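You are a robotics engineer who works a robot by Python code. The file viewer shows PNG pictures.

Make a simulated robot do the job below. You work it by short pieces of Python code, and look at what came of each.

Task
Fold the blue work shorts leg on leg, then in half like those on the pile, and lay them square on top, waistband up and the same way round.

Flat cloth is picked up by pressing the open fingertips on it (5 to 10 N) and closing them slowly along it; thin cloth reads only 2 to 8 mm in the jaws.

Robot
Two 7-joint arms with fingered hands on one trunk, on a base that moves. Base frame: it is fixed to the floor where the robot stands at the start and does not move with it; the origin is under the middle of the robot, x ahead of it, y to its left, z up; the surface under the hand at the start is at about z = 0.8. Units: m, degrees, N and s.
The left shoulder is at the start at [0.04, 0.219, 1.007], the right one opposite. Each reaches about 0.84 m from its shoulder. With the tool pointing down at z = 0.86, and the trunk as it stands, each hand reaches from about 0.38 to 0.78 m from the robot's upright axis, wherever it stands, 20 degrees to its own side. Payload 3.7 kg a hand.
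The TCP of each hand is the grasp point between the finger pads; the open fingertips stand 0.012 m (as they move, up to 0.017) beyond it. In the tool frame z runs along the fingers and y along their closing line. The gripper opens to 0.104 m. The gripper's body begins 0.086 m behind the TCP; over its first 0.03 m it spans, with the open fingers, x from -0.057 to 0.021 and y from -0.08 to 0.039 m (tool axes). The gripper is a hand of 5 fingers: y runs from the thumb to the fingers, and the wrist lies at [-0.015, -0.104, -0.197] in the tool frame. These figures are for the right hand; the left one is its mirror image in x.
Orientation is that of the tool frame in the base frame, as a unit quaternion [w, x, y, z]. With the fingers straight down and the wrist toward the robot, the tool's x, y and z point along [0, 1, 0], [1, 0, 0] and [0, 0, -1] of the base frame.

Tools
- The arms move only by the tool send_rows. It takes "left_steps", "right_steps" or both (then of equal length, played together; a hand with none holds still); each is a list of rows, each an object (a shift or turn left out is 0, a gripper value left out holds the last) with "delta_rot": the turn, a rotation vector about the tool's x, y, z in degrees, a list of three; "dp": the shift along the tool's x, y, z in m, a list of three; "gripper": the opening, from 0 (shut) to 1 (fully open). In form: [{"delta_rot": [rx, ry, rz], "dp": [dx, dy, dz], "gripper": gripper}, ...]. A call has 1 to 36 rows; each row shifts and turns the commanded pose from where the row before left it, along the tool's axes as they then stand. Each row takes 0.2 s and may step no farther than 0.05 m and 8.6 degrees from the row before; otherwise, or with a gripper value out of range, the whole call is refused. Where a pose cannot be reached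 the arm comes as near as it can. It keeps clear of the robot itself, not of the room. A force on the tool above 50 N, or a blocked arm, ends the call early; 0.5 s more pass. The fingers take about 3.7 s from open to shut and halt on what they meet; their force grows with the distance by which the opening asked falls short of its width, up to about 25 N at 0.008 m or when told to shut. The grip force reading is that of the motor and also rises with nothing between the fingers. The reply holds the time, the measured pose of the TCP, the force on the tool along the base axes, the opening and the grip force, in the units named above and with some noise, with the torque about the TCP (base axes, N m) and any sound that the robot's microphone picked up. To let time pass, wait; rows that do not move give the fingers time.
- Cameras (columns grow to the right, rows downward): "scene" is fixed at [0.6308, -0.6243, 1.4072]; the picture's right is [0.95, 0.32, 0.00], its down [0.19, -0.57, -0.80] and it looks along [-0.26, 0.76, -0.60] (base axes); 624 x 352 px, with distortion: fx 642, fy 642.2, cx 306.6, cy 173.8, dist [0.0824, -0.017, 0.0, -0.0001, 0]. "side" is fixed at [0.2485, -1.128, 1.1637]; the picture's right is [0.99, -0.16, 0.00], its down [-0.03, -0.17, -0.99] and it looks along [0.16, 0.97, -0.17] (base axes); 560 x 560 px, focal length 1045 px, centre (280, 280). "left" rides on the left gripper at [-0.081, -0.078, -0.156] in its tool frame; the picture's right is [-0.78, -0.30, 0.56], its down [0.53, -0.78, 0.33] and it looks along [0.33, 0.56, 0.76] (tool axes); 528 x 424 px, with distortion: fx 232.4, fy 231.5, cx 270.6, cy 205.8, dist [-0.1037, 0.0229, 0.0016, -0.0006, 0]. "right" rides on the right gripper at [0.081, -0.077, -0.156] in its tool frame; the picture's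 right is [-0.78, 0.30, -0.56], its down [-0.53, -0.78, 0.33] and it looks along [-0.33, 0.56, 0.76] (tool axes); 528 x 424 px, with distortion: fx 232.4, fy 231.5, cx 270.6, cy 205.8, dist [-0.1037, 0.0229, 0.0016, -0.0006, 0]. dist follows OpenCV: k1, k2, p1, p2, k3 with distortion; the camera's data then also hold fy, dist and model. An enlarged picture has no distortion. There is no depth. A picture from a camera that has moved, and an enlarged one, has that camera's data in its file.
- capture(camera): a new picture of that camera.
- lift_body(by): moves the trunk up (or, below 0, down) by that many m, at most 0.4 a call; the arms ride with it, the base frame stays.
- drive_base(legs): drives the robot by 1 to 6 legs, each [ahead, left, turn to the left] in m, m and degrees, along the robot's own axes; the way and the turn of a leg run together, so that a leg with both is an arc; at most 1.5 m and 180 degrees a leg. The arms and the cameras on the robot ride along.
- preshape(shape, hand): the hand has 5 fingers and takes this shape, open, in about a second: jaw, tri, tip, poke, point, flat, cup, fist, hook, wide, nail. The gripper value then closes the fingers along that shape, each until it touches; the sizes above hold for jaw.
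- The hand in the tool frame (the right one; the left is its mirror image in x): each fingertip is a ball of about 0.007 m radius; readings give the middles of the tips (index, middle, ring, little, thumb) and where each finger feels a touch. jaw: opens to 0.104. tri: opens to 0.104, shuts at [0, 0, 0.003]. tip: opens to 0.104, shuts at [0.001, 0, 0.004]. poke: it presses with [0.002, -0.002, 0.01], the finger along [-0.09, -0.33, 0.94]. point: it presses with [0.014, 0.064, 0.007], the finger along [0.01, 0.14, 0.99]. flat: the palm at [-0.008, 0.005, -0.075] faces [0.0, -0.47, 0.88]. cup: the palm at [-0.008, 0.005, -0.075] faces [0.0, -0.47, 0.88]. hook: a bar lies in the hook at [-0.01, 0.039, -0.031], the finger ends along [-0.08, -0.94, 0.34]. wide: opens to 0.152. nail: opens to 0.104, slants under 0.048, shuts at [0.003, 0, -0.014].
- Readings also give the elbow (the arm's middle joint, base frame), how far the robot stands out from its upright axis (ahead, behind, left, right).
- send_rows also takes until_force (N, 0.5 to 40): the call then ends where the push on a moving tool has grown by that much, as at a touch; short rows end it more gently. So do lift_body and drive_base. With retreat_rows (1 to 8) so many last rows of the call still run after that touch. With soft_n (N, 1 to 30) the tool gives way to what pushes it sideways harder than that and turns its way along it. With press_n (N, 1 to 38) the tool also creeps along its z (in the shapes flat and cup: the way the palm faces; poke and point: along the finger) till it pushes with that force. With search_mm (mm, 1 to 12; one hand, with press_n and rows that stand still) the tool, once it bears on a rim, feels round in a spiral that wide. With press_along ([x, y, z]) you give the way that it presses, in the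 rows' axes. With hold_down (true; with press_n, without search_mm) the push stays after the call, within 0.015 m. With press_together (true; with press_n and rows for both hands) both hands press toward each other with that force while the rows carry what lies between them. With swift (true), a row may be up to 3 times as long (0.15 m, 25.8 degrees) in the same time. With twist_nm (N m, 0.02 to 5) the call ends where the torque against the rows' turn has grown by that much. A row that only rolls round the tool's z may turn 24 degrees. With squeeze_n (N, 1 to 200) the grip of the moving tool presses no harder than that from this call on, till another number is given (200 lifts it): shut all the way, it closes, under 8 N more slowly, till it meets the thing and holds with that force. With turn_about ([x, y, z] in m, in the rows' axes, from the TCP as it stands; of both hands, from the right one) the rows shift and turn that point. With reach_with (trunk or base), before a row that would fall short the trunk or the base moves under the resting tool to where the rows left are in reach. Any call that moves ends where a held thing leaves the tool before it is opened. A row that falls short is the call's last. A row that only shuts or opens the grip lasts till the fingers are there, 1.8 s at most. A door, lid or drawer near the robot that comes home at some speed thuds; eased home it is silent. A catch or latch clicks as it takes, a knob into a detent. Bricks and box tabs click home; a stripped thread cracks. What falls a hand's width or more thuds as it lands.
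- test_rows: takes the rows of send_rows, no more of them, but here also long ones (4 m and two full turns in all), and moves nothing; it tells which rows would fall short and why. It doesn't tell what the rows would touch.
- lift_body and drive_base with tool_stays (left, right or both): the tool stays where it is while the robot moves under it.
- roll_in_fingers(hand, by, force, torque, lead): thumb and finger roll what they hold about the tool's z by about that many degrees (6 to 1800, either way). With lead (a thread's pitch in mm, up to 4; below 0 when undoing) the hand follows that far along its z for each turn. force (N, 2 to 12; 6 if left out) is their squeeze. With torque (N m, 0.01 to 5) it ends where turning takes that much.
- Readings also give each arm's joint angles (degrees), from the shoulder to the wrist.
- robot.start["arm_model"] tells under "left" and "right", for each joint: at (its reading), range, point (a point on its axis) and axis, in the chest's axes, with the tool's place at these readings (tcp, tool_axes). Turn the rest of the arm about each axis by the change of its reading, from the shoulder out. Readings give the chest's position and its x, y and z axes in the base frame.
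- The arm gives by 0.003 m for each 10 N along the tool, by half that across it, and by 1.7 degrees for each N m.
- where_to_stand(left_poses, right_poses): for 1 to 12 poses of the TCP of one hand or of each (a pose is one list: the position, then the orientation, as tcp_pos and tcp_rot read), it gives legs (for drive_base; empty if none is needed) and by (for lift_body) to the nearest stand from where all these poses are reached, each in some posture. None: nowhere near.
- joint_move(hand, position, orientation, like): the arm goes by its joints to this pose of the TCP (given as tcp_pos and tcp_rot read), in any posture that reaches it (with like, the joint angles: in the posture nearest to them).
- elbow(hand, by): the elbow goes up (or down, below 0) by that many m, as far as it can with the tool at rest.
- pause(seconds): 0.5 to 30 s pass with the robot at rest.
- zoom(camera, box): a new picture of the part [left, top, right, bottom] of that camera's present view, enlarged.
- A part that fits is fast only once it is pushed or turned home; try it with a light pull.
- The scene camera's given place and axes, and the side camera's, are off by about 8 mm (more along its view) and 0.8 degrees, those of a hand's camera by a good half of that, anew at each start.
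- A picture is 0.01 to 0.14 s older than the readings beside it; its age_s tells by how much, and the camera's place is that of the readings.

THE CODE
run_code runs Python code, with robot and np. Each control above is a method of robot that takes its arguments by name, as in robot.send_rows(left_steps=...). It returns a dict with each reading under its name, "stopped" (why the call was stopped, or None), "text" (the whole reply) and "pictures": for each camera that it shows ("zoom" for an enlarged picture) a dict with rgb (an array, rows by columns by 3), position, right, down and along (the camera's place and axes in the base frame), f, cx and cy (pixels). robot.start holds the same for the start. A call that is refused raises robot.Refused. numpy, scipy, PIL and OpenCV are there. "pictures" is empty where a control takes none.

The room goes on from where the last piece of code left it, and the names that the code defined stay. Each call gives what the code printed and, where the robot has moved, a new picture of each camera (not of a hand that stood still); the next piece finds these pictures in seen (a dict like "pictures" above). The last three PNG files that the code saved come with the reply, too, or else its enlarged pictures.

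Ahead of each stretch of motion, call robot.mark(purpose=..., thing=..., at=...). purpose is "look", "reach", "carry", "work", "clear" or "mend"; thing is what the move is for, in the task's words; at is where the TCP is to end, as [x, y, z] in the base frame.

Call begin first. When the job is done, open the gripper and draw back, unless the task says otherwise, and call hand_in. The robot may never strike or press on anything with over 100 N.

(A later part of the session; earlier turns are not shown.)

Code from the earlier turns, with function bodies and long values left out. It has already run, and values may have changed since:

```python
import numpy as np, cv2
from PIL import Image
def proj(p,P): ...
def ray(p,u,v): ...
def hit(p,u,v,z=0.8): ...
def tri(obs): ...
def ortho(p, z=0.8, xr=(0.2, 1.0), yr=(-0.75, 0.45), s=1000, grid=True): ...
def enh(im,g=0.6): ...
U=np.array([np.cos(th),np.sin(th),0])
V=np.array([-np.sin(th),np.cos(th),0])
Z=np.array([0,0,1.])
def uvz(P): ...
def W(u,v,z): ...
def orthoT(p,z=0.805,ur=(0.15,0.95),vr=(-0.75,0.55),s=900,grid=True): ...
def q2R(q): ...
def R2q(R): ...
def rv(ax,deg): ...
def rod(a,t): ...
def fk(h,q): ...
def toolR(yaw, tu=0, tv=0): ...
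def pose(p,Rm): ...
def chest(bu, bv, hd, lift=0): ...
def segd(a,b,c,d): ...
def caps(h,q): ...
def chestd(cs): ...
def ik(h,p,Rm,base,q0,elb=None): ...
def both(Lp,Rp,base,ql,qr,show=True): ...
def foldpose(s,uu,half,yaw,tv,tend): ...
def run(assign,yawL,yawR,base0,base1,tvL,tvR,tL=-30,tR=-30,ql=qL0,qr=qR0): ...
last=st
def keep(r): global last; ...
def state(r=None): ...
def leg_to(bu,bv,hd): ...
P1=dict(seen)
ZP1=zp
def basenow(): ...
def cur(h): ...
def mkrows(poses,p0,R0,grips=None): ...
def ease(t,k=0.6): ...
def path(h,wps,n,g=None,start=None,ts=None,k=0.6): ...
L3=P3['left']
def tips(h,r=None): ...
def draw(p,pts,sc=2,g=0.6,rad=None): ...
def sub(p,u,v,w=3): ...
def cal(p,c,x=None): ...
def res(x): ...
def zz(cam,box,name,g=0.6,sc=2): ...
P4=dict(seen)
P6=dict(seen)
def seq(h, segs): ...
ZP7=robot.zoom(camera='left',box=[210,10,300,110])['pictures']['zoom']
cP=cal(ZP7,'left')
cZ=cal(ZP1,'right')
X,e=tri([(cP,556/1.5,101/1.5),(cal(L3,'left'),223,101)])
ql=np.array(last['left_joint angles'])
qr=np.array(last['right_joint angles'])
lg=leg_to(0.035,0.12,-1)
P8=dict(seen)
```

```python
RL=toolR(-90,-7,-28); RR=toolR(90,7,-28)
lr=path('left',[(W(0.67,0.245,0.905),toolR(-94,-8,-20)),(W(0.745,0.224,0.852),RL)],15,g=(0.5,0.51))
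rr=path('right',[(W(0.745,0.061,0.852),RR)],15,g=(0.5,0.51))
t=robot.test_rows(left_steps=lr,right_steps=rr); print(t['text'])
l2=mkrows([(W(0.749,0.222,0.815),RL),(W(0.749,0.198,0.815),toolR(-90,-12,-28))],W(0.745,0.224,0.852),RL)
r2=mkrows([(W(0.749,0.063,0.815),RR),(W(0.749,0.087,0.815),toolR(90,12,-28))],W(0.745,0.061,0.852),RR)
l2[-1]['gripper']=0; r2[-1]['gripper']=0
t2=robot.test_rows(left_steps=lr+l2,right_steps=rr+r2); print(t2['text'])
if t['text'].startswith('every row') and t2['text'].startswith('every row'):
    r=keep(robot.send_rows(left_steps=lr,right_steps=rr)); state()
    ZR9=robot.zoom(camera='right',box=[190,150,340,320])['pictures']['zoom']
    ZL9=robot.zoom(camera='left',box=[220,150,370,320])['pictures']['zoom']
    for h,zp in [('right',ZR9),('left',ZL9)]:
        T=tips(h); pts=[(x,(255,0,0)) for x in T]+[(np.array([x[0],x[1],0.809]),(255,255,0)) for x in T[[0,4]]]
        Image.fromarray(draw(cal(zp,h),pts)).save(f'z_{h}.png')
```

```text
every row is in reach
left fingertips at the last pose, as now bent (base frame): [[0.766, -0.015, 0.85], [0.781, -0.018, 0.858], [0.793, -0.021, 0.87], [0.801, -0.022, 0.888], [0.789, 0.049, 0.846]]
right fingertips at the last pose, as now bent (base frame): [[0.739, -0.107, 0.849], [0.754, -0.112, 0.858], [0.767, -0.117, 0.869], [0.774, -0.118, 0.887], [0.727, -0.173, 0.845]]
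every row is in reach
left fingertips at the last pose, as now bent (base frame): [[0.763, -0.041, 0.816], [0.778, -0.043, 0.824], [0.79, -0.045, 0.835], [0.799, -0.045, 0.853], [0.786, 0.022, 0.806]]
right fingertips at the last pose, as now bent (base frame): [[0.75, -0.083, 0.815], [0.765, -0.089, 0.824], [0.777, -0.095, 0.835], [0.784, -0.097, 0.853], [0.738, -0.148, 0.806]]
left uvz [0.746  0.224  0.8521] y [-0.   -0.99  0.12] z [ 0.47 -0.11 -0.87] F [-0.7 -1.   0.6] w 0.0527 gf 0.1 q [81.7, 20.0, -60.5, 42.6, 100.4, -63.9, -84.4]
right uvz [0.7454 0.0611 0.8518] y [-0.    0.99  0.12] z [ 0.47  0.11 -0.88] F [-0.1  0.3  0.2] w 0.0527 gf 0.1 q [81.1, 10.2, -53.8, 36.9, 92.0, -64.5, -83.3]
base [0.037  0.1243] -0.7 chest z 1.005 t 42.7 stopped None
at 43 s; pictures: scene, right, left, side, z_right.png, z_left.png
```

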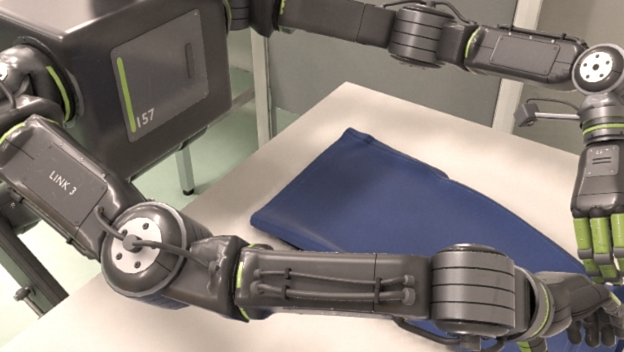

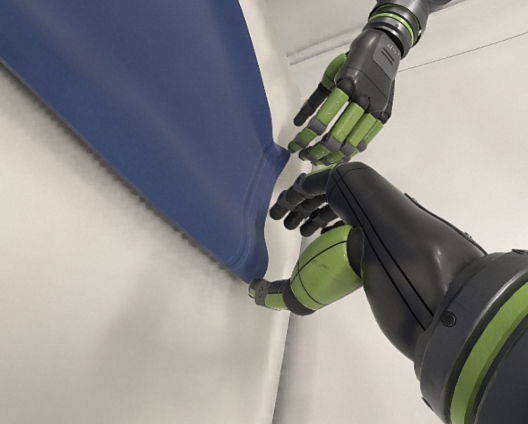

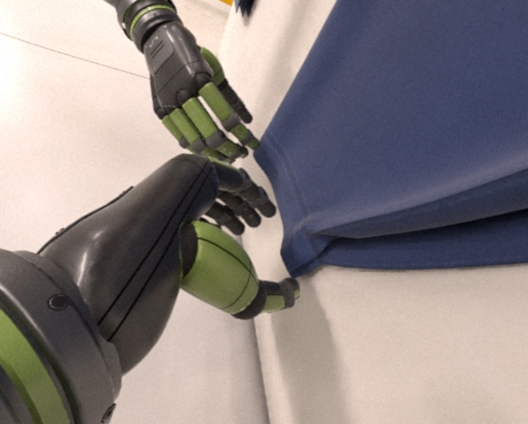

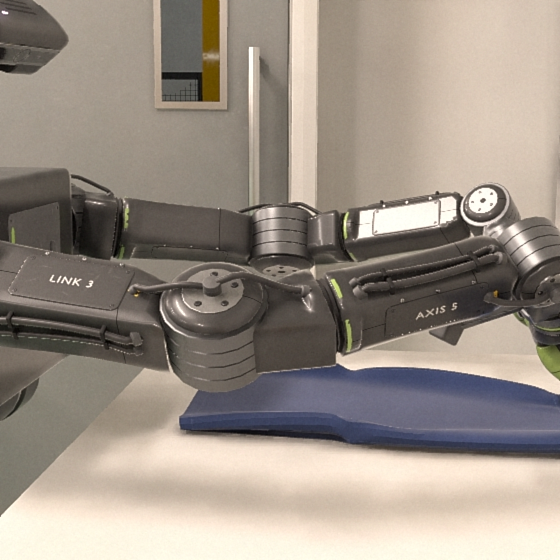

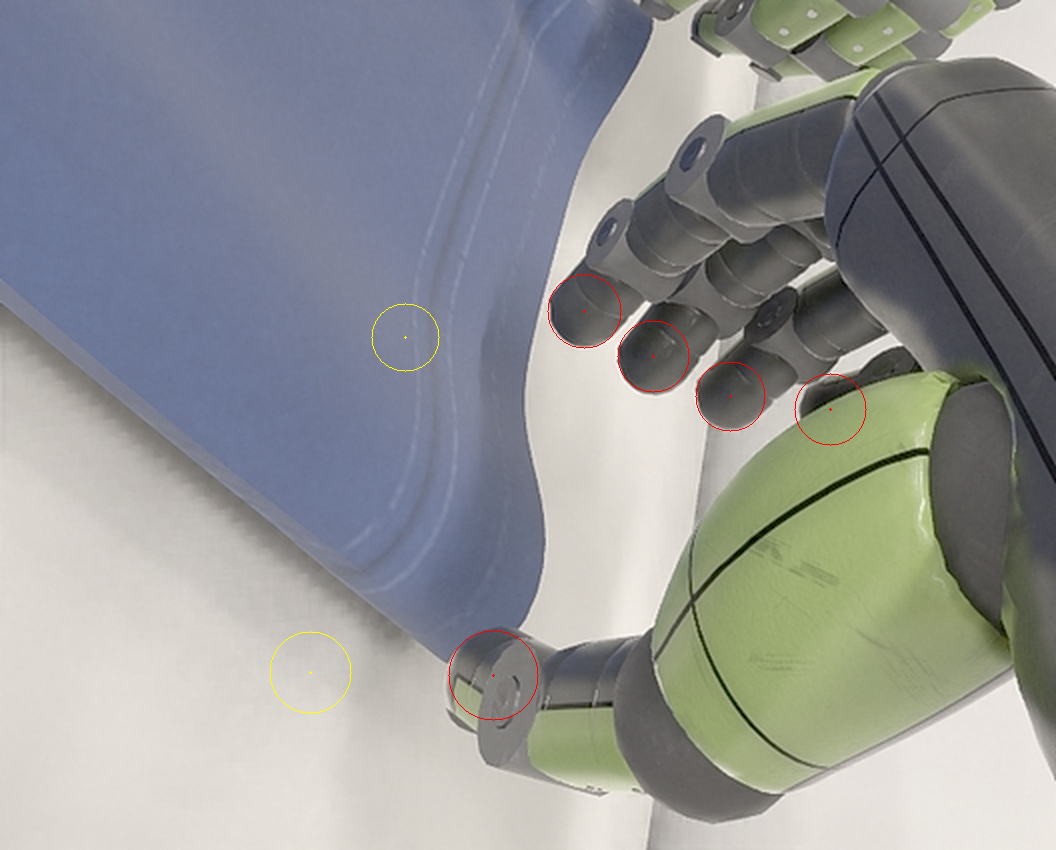

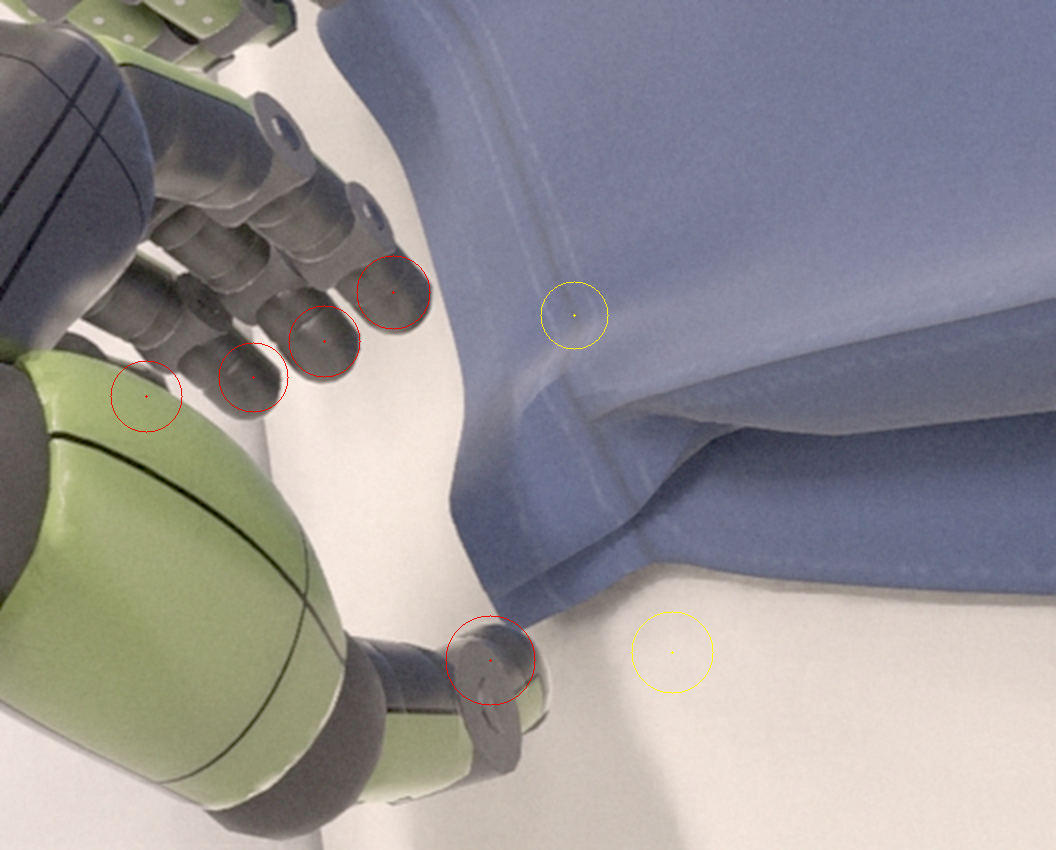

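```python
lr=path('left',[(W(0.749,0.222,0.823),RL)],4); rr=path('right',[(W(0.749,0.063,0.823),RR)],4)
r=keep(robot.send_rows(left_steps=lr,right_steps=rr))
z0=[{'dp':[0,0,0]}]*6
r=keep(robot.send_rows(left_steps=z0,right_steps=z0,press_n=6)); state()
for h in['left','right']: print(h,[uvz(x) for x in tips(h)[[0,1,4]]],r.get(h+'_touch'),uvz(r[h+'_ft_torque']),uvz(r[h+'_elbow']))
zz('right',[210,180,340,320],'z1.png',sc=1.5); zz('left',[220,180,350,320],'z2.png',sc=1.5);
```

```text
left uvz [0.7542 0.2205 0.8145] y [ 0.   -0.99  0.12] z [ 0.47 -0.1  -0.88] F [-1.7 -0.5  4. ] w 0.0529 gf 0.1 q [80.0, 17.1, -62.4, 36.1, 103.1, -61.1, -89.9]
right uvz [0.7532 0.0632 0.8159] y [0.   0.99 0.12] z [ 0.47  0.1  -0.88] F [-1.3 -0.1  3.7] w 0.0529 gf 0.1 q [79.3, 7.1, -52.9, 30.4, 91.7, -61.9, -88.8]
base [0.037  0.1243] -0.7 chest z 1.005 t 45.5 stopped None
left [array([0.7505, 0.1856, 0.8126]), array([0.7658, 0.187 , 0.8205]), array([0.7553, 0.2545, 0.8081])] [None, None, None, None, [-0.0025, -0.0388, 0.0125]] [ 0.2746 -0.0172  0.12  ] [0.3866 0.4092 0.9611]
right [array([0.7511, 0.0984, 0.8139]), array([0.7645, 0.0963, 0.822 ]), array([0.7556, 0.0294, 0.81  ])] [None, None, None, None, [0.0035, -0.0383, 0.0121]] [-0.0439  0.0086  0.01  ] [ 0.3863 -0.1283  0.9581]
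at 46 s; pictures: scene, right, left, side, z1.png, z2.png
```

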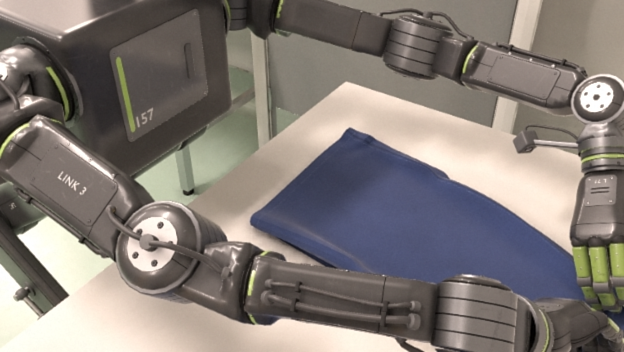

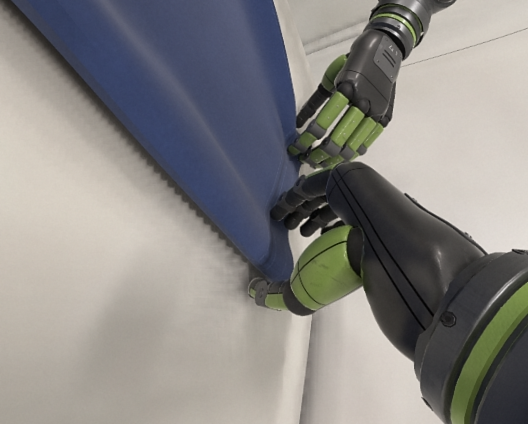

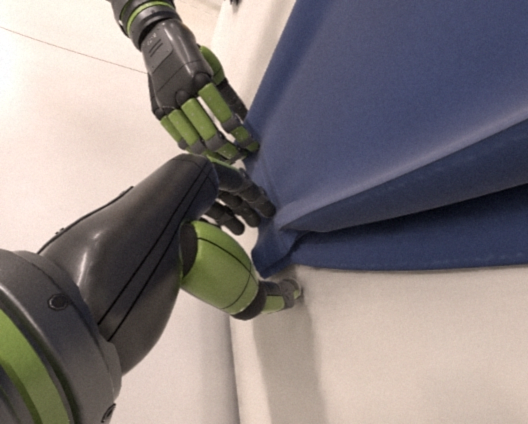

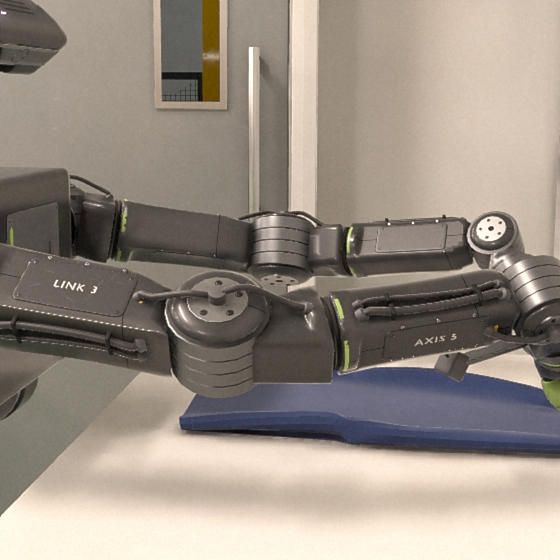

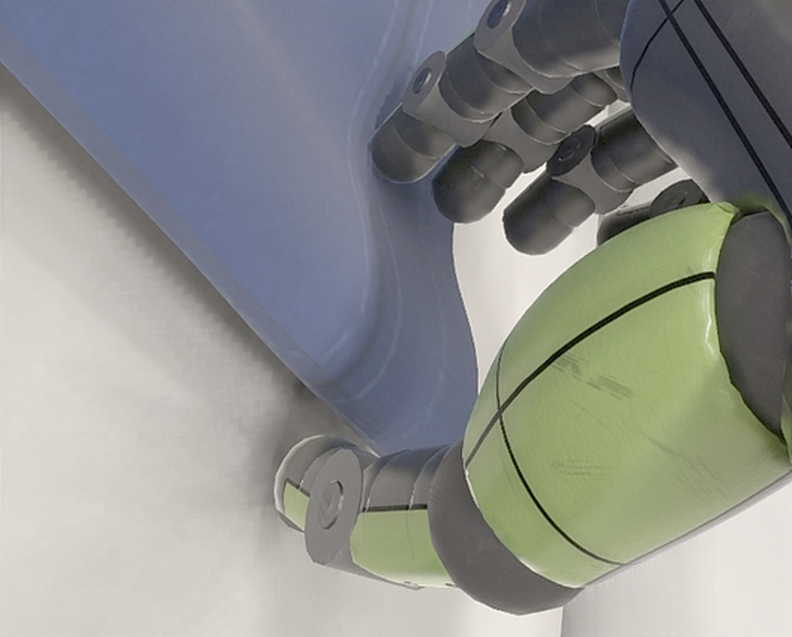

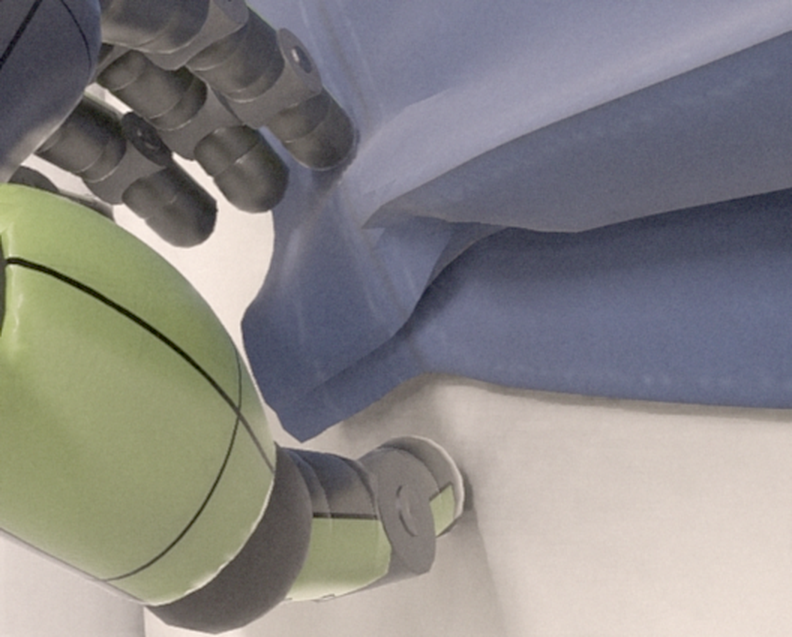

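```python
n=14
pl,Rl=cur('left'); pr,Rr=cur('right')
gs=list(np.linspace(0.51,0,n+1)[1:])+[0,0,0]
f=lambda i:min(i,n)/n
posesL=[(pl-V*0.024*f(i)-U*0.002*f(i)-Z*0.0015*f(i),rv(U,-5*f(i))@Rl) for i in range(1,n+4)]
posesR=[(pr+V*0.024*f(i)-U*0.002*f(i)-Z*0.0015*f(i),rv(U,5*f(i))@Rr) for i in range(1,n+4)]
lr=mkrows(posesL,pl,Rl,gs); rr=mkrows(posesR,pr,Rr,gs)
t=robot.test_rows(left_steps=lr,right_steps=rr); print(t['text'][:200])
if t['text'].startswith('every row'):
    r=keep(robot.send_rows(left_steps=lr,right_steps=rr,press_n=6)); state()
    print(r['left_fingertips'],r['right_fingertips'],r.get('left_touch'),r.get('right_touch'))
    zz('right',[210,130,350,310],'z1.png',sc=1.8); zz('left',[200,130,350,310],'z2.png',sc=1.8);
```

```text
every row is in reach
left fingertips at the last pose, as now bent (base frame): [[0.765, -0.044, 0.813], [0.78, -0.047, 0.82], [0.793, -0.048, 0.831], [0.802, -0.048, 0.849], [0.788, 0.02, 0.802]]
r
left uvz [0.7543 0.1961 0.8139] y [ 0.   -0.98  0.22] z [ 0.47 -0.19 -0.86] F [-0.1  0.9  7.5] w 0.0092 gf 24.6 q [77.9, 15.4, -58.9, 35.2, 105.3, -59.3, -91.4]
right uvz [0.7522 0.0878 0.8155] y [0.01 0.98 0.21] z [ 0.48  0.18 -0.86] F [-1.5 -1.6  5.5] w 0.0111 gf 24.9 q [77.5, 5.6, -50.0, 30.1, 93.5, -59.7, -89.8]
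base [0.037  0.1243] -0.7 chest z 1.005 t 49.5 stopped None
[[-0.0064, 0.0144, 0.0038], [0.0118, 0.0131, 0.0032], [0.0269, 0.0072, 0.0002], [0.0424, 0.0098, -0.0115], [-0.0032, -0.0028, 0.0007]] [[0.0046, 0.0146, 0.0036], [-0.0106, 0.0131, 0.002], [-0.0285, 0.0091, 0.0004], [-0.043, 0.0107, -0.012], [0.0011, -0.002, -0.0012]] None None
at 50 s; pictures: scene, right, left, side, z1.png, z2.png
```

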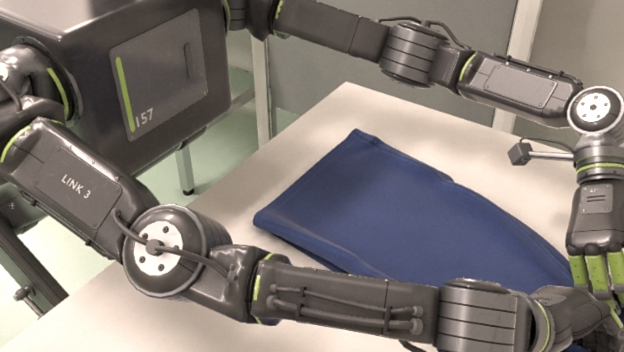

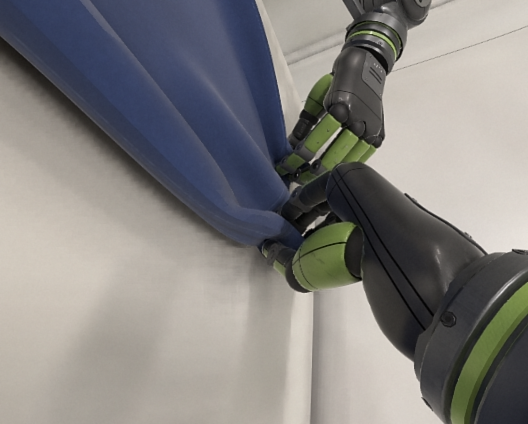

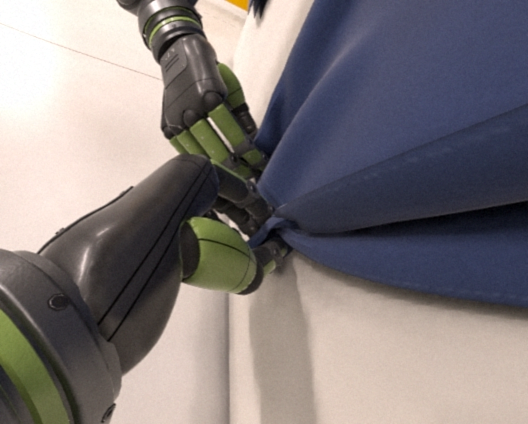

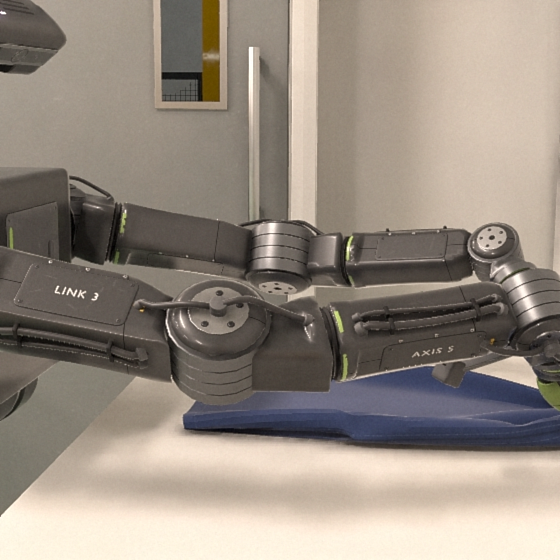

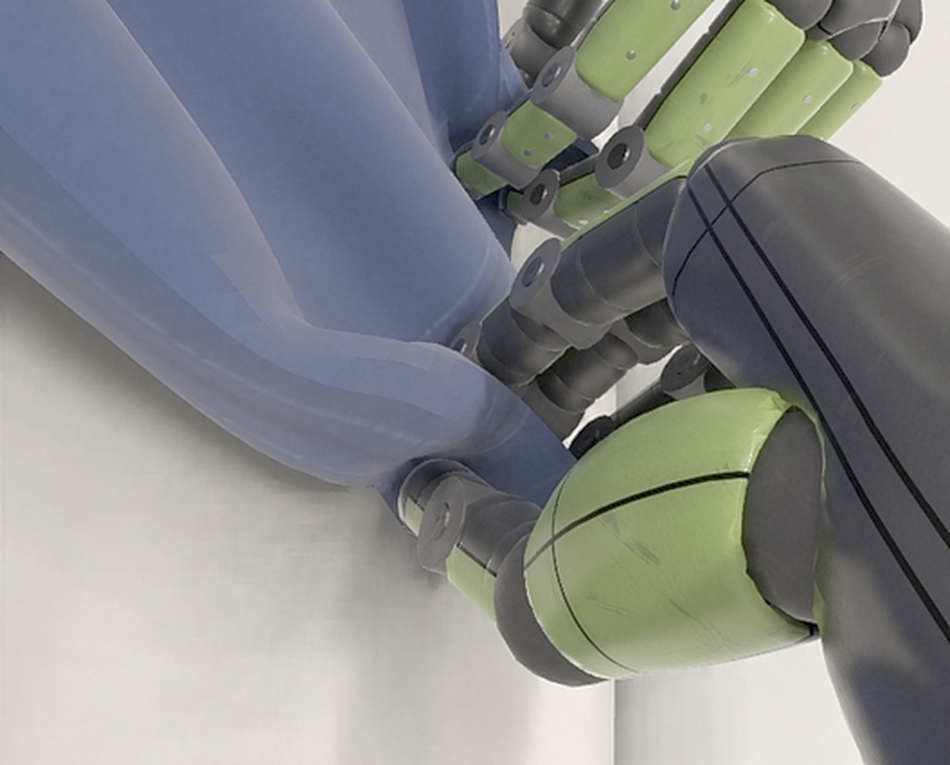

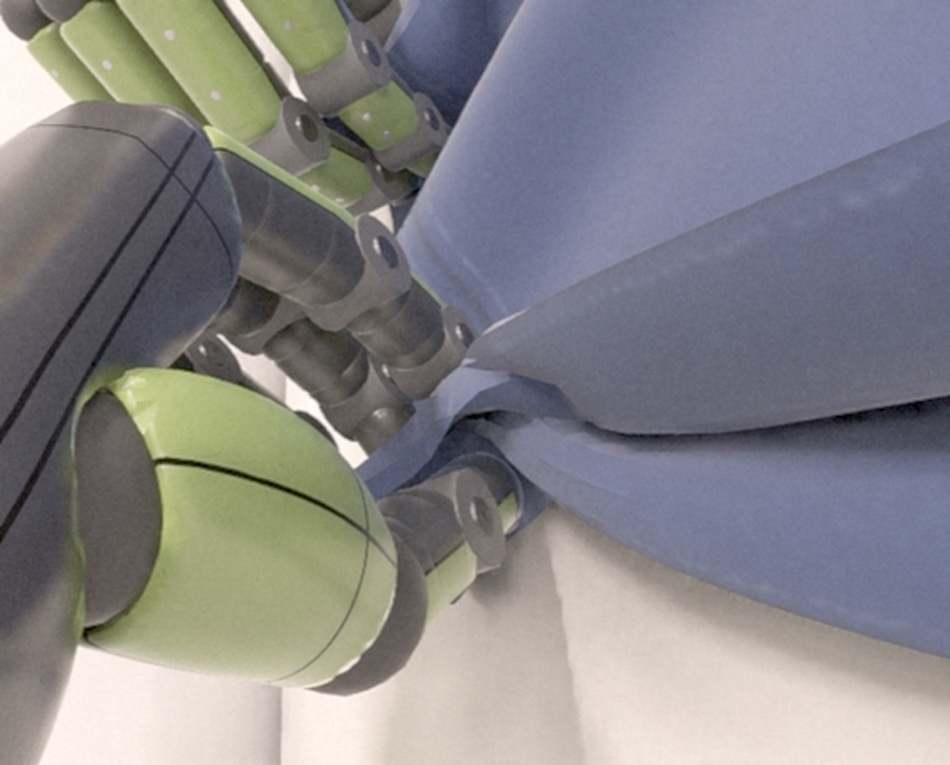

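```python
ql=np.array(last['left_joint angles']); qr=np.array(last['right_joint angles'])
for (u_,z_,tv,bu) in [(0.72,0.90,-35,0.037),(0.645,0.985,-45,0.037),(0.405,0.985,-45,-0.2),(0.34,0.91,-60,-0.2),(0.30,0.84,-70,-0.2)]:
    ql,qr=both((W(u_,0.196,z_),toolR(-90,-12,0).copy()*0+rv(V,tv+28)@toolR(-90,-12,-28)),(W(u_,0.088,z_),rv(V,tv+28)@toolR(90,12,-28)),(bu,0.124,-0.7),ql,qr)
    cp,cR=chest(bu,0.124,-0.7); print('   elbows',uvz(cp+cR@fk('left',ql)[2][3]),uvz(cp+cR@fk('right',qr)[2][3]))
ims=[]
for p,c in [(P1['scene'],'scene'),(P4['left'],'left'),(P6['left'],'left')]:
    im=enh(p['rgb'],0.8).copy()
    for u_ in np.arange(-0.7,-0.2,0.05):
        for v_ in np.arange(-0.2,0.45,0.05):
            uv=proj(cal(p,c),W(u_,v_,0.0))
            if np.isfinite(uv).all(): cv2.circle(im,(int(uv[0]),int(uv[1])),1,(255,0,0),-1)
    ims.append(cv2.resize(im,(int(im.shape[1]*424/im.shape[0]),424)))
Image.fromarray(np.hstack(ims)).save('t.png')
```

```text
L [ 78.  25. -57.  61.  96. -57. -75.] 0mm 0d ch0.09 R [ 77.  17. -51.  58.  88. -59. -73.] 0mm 0d ch0.08 arms 0.04
   elbows [0.3704 0.4591 0.9584] [ 0.3744 -0.1768  0.9495]
L [ 79.  37. -54.  91.  86. -55. -56.] 0mm 0d ch0.11 R [ 77.  28. -50.  89.  79. -58. -54.] 0mm 0d ch0.10 arms 0.04
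   elbows [0.3414 0.518  0.97  ] [ 0.3535 -0.2351  0.9568]
L [ 79.  37. -54.  92.  86. -55. -55.] 0mm 0d ch0.11 R [ 77.  29. -51.  90.  79. -58. -53.] 0mm 0d ch0.10 arms 0.04
   elbows [0.1035 0.5192 0.9689] [ 0.1153 -0.238   0.9585]
L [ 57.  48. -50. 118.  60. -40. -47.] 0mm 0d ch0.13 R [ 56.  38. -49. 116.  54. -45. -46.] 0mm 0d ch0.11 arms 0.04
   elbows [0.0398 0.565  0.8952] [ 0.056  -0.2797  0.8725]
L [ 33.  49. -45. 126.  37. -28. -48.] 0mm 0d ch0.12 R [ 35.  39. -47. 124.  32. -34. -49.] 0mm 0d ch0.10 arms 0.04
   elbows [-0.0238  0.5705  0.8303] [-0.0106 -0.2866  0.8063]
at 50 s; pictures: t.png
```

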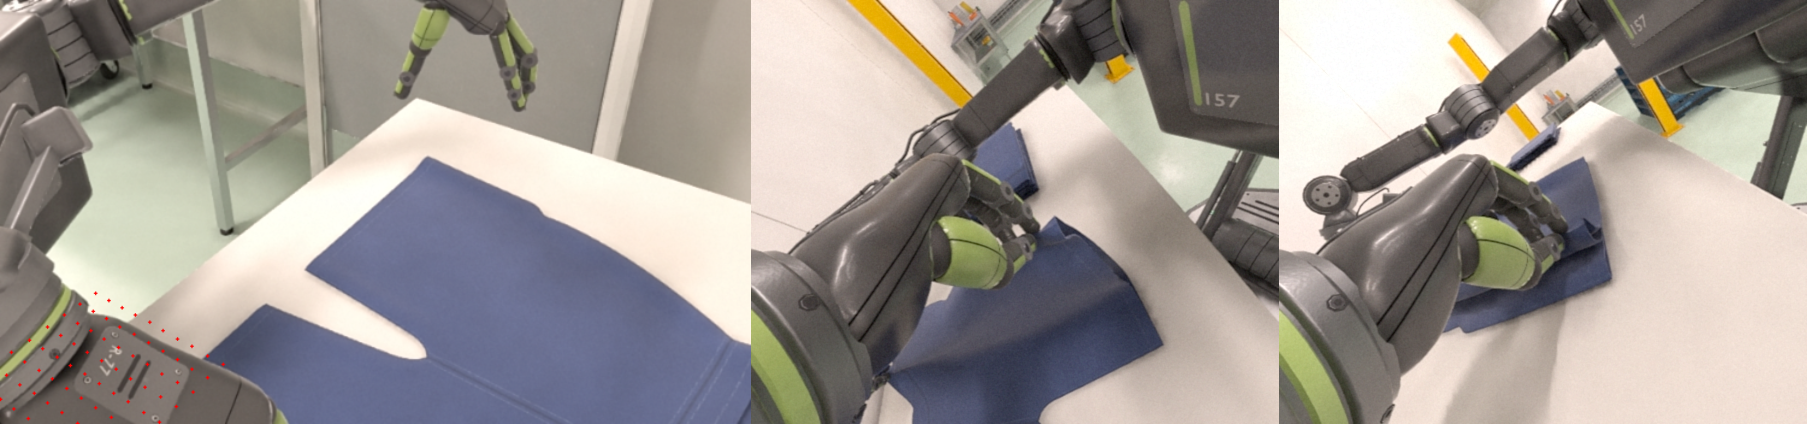

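```python
pl,Rl0=cur('left'); pr,Rr0=cur('right')
vl,vr_=0.1955,0.0885
def wp(u_,z_,d): return (W(u_,vl,z_),rv(V,d)@Rl0),(W(u_,vr_,z_),rv(V,d)@Rr0)
ws=[wp(0.738,0.87,-4),wp(0.70,0.937,-11),wp(0.645,0.987,-20)]
lr=path('left',[w[0] for w in ws],16); rr=path('right',[w[1] for w in ws],16)
t=robot.test_rows(left_steps=lr,right_steps=rr); print(t['text'][:200])
if t['text'].startswith('every row'):
    robot.mark(purpose='work',thing='blue work shorts',at=[float(a) for a in W(0.30,0.195,0.84)])
    r=keep(robot.send_rows(left_steps=lr,right_steps=rr)); state()
    zz('right',[160,110,360,330],'z1.png',sc=1.8); zz('left',[200,110,400,330],'z2.png',sc=1.8);
```

```text
every row is in reach
left fingertips at the last pose, as now bent (base frame): [[0.667, 0.001, 0.978], [0.68, 0.0, 0.991], [0.69, 0.005, 1.004], [0.692, 0.007, 1.024], [0.673, 0.018, 0.98]]
right f
left uvz [0.6457 0.1941 0.9827] y [-0.07 -0.98  0.2 ] z [ 0.73 -0.19 -0.65] F [-0.9 -1.8 -0.7] w 0.0084 gf 11.5 q [82.9, 41.3, -61.2, 93.9, 88.7, -47.9, -55.9]
right uvz [0.6456 0.0886 0.9822] y [-0.07  0.98  0.2 ] z [ 0.74  0.18 -0.65] F [-0.3  0.4 -0.4] w 0.0073 gf 11.3 q [77.1, 29.0, -51.8, 91.5, 76.5, -55.1, -52.1]
base [0.037  0.1243] -0.7 chest z 1.0044 t 53.5 stopped None
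at 54 s; pictures: scene, right, left, side, z1.png, z2.png
```

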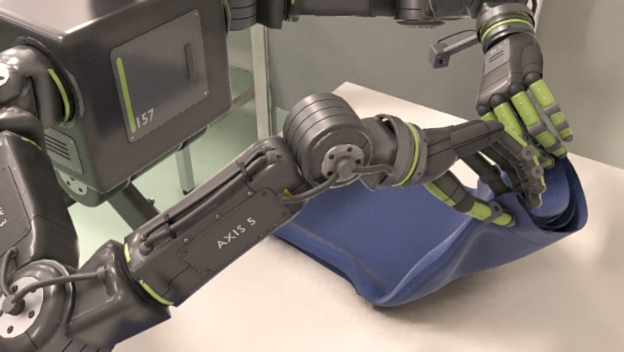

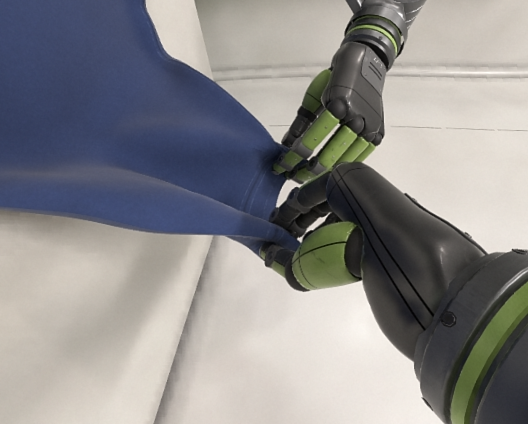

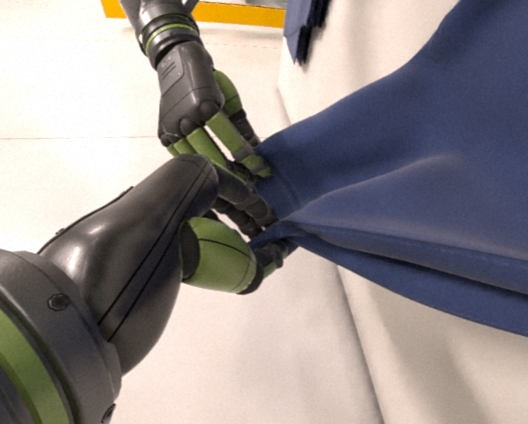

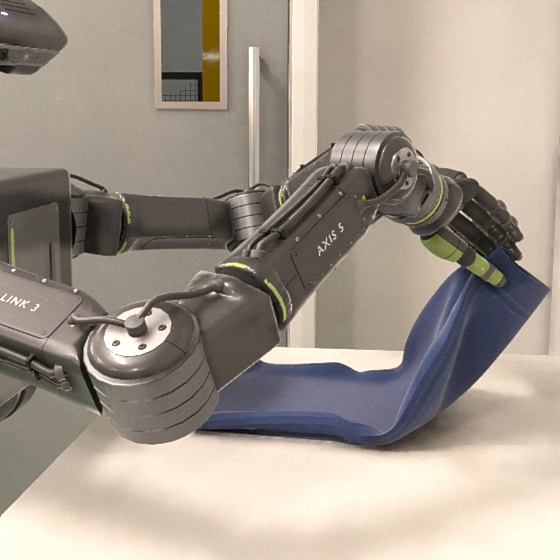

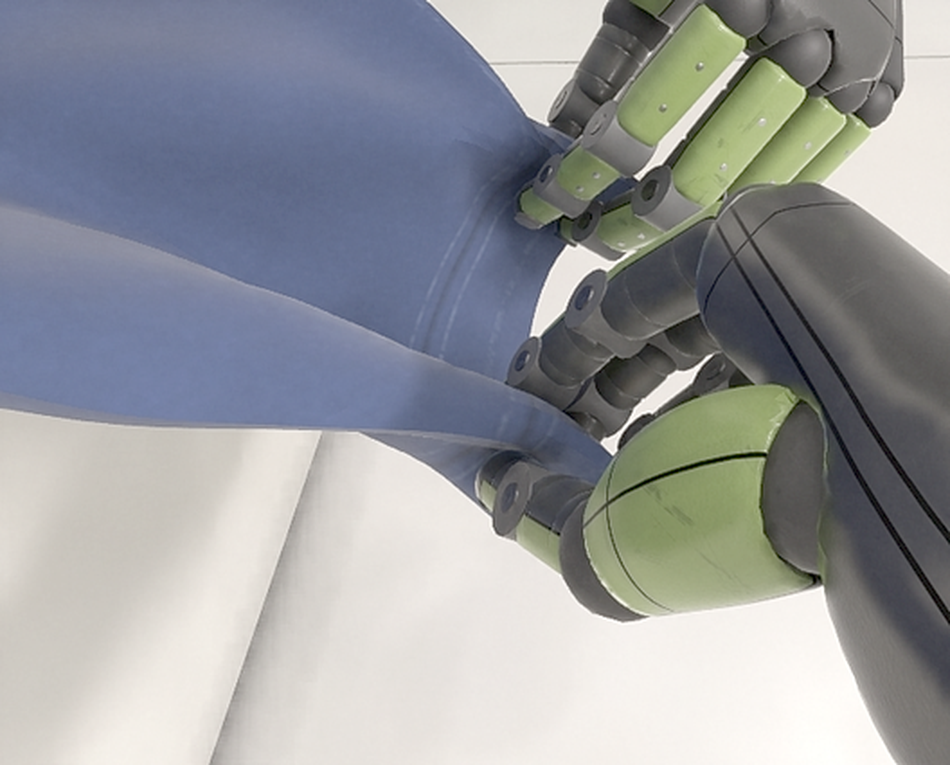

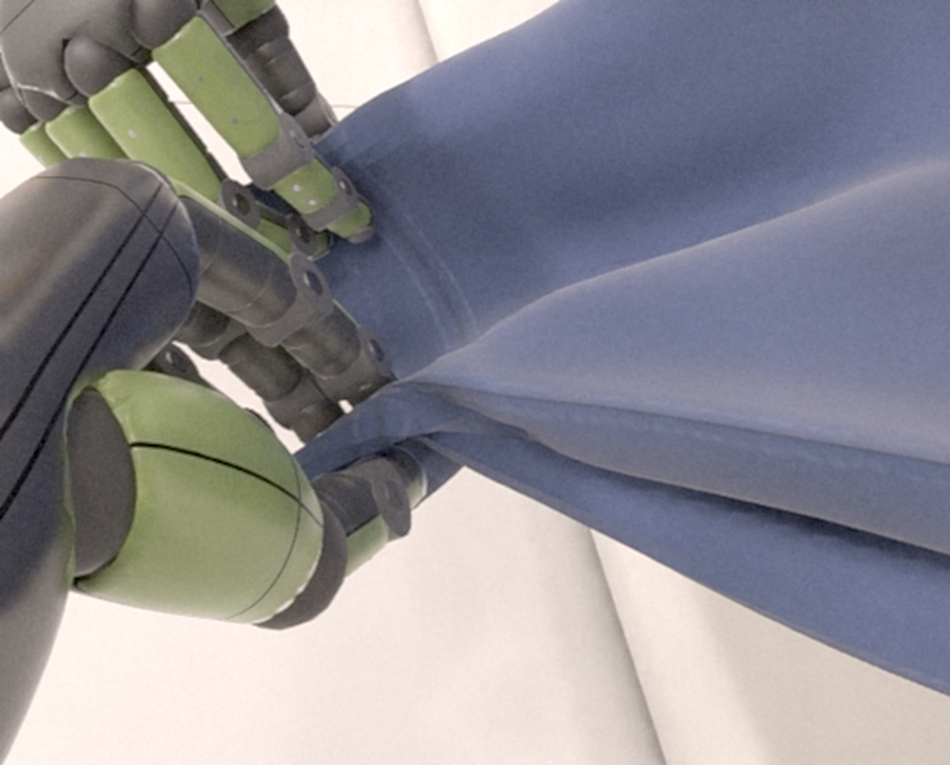

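```python
ql=np.array(last['left_joint angles']); qr=np.array(last['right_joint angles'])
for (u_,z_,d,bu) in [(0.607,1.012,-34,0.037),(0.35,0.95,-42,-0.15),(0.30,0.84,-44,-0.15)]:
    w=wp(u_,z_,d); ql,qr=both(w[0],w[1],(bu,0.124,-0.7),ql,qr)
    cp,cR=chest(bu,0.124,-0.7); print('   elbows',uvz(cp+cR@fk('left',ql)[2][3]),uvz(cp+cR@fk('right',qr)[2][3]))
w=wp(0.610,1.014,-34)
lr=path('left',[w[0]],5,k=0.3); rr=path('right',[w[1]],5,k=0.3)
t=robot.test_rows(left_steps=lr,right_steps=rr); print(t['text'][:100])
if t['text'].startswith('every row'):
    r=keep(robot.send_rows(left_steps=lr,right_steps=rr))
    r=keep(robot.drive_base(legs=[leg_to(-0.15,0.124,-0.7)])); state()
    zz('side',[200,150,480,470],'z1.png',sc=1.6,g=0.7)
```

```text
L [ 79.  47. -58. 109.  73. -41. -49.] 0mm 0d ch0.13 R [ 72.  35. -50. 108.  64. -50. -47.] 0mm 0d ch0.11 arms 0.04
   elbows [0.3085 0.5601 0.9731] [ 0.3308 -0.2673  0.9393]
L [ 58.  53. -51. 130.  46. -36. -37.] 0mm 0d ch0.13 R [ 53.  40. -46. 128.  42. -46. -40.] 0mm 0d ch0.11 arms 0.04
   elbows [0.0716 0.5866 0.9099] [ 0.094  -0.291   0.8694]
L [ 27.  53. -46. 136.  21. -27. -36.] 0mm 0d ch0.13 R [ 27.  42. -47. 134.  20. -35. -42.] 0mm 0d ch0.11 arms 0.04
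   elbows [-0.0029  0.5881  0.834 ] [ 0.0089 -0.2972  0.796 ]
every row is in reach
left fingertips at the last pose, as now bent (base frame): [[0.635, 0.012, 1.
left uvz [0.4244 0.1968 1.0114] y [-0.11 -0.98  0.18] z [ 0.87 -0.18 -0.45] F [-0.7 -2.5 -1. ] w 0.0084 gf 11.0 q [80.5, 47.9, -59.7, 109.3, 74.3, -40.0, -48.7]
right uvz [0.4251 0.0913 1.0131] y [-0.12  0.98  0.17] z [ 0.88  0.18 -0.45] F [ 0.3  0.1 -0.7] w 0.0073 gf 10.9 q [74.2, 34.1, -50.7, 107.1, 63.4, -49.6, -46.5]
base [-0.1505  0.1209] -0.8 chest z 1.0043 t 57.0 stopped None
at 58 s; pictures: scene, right, left, side, z1.png
```

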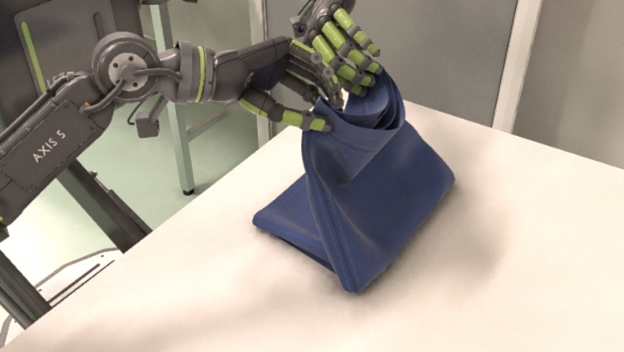

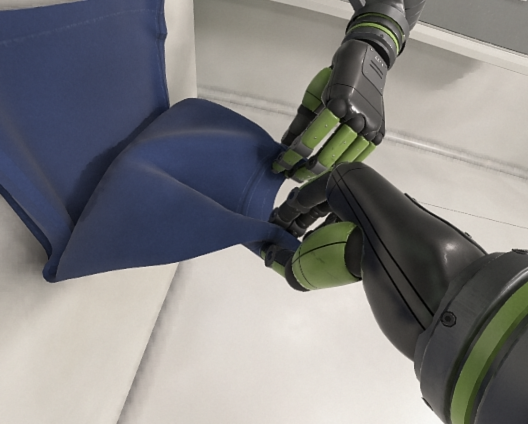

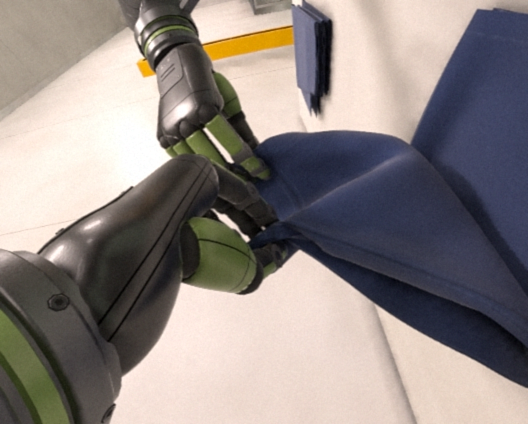

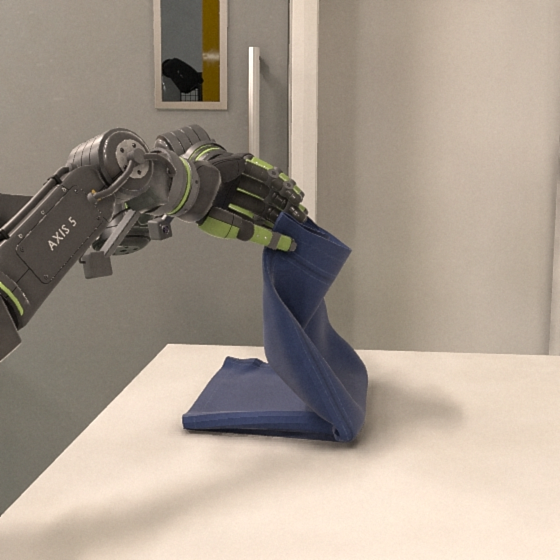

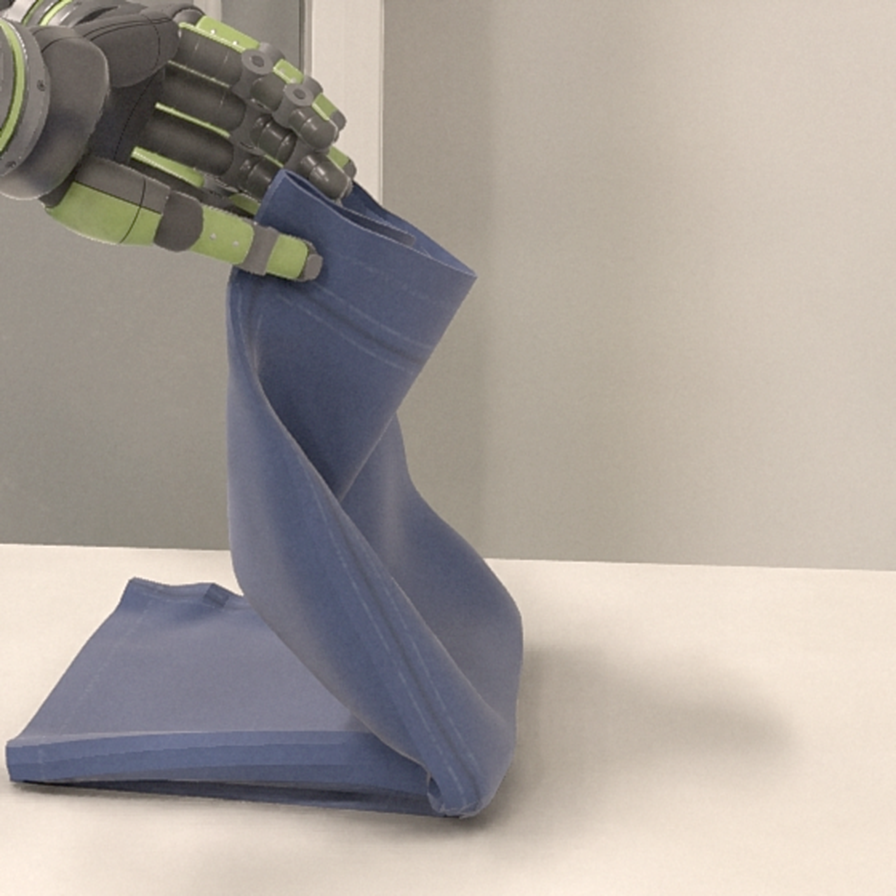

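```python
vl,vr_=0.1965,0.0915
ws=[wp(0.37,0.99,-44),wp(0.325,0.945,-52)]
lr=path('left',[w[0] for w in ws],10); rr=path('right',[w[1] for w in ws],10)
t=robot.test_rows(left_steps=lr,right_steps=rr); print(t['text'][:100])
if t['text'].startswith('every row'):
    r=keep(robot.send_rows(left_steps=lr,right_steps=rr)); state(); print(uvz(r['left_elbow']),uvz(r['right_elbow']))
    zz('side',[120,200,400,480],'z1.png',sc=1.6,g=0.7)
    zz('scene',[200,80,480,320],'z2.png',sc=1.6,g=0.6)
```

```text
every row is in reach
left fingertips at the last pose, as now bent (base frame): [[0.36, 0.09, 0.94
left uvz [0.3231 0.1966 0.9462] y [-0.17 -0.98  0.13] z [ 0.97 -0.19 -0.16] F [-1.2 -3.2 -1.3] w 0.0084 gf 11.1 q [50.5, 58.2, -51.5, 137.0, 26.6, -29.8, -29.0]
right uvz [0.3228 0.0916 0.9461] y [-0.16  0.98  0.14] z [ 0.97  0.18 -0.15] F [-0.5  0.5  0. ] w 0.0073 gf 11.2 q [47.7, 41.3, -49.3, 135.3, 23.4, -42.2, -35.5]
base [-0.1508  0.1209] -0.8 chest z 1.0044 t 60.9 stopped None
[0.0417 0.5979 0.9   ] [ 0.0763 -0.3007  0.847 ]
at 61 s; pictures: scene, right, left, side, z1.png, z2.png
```

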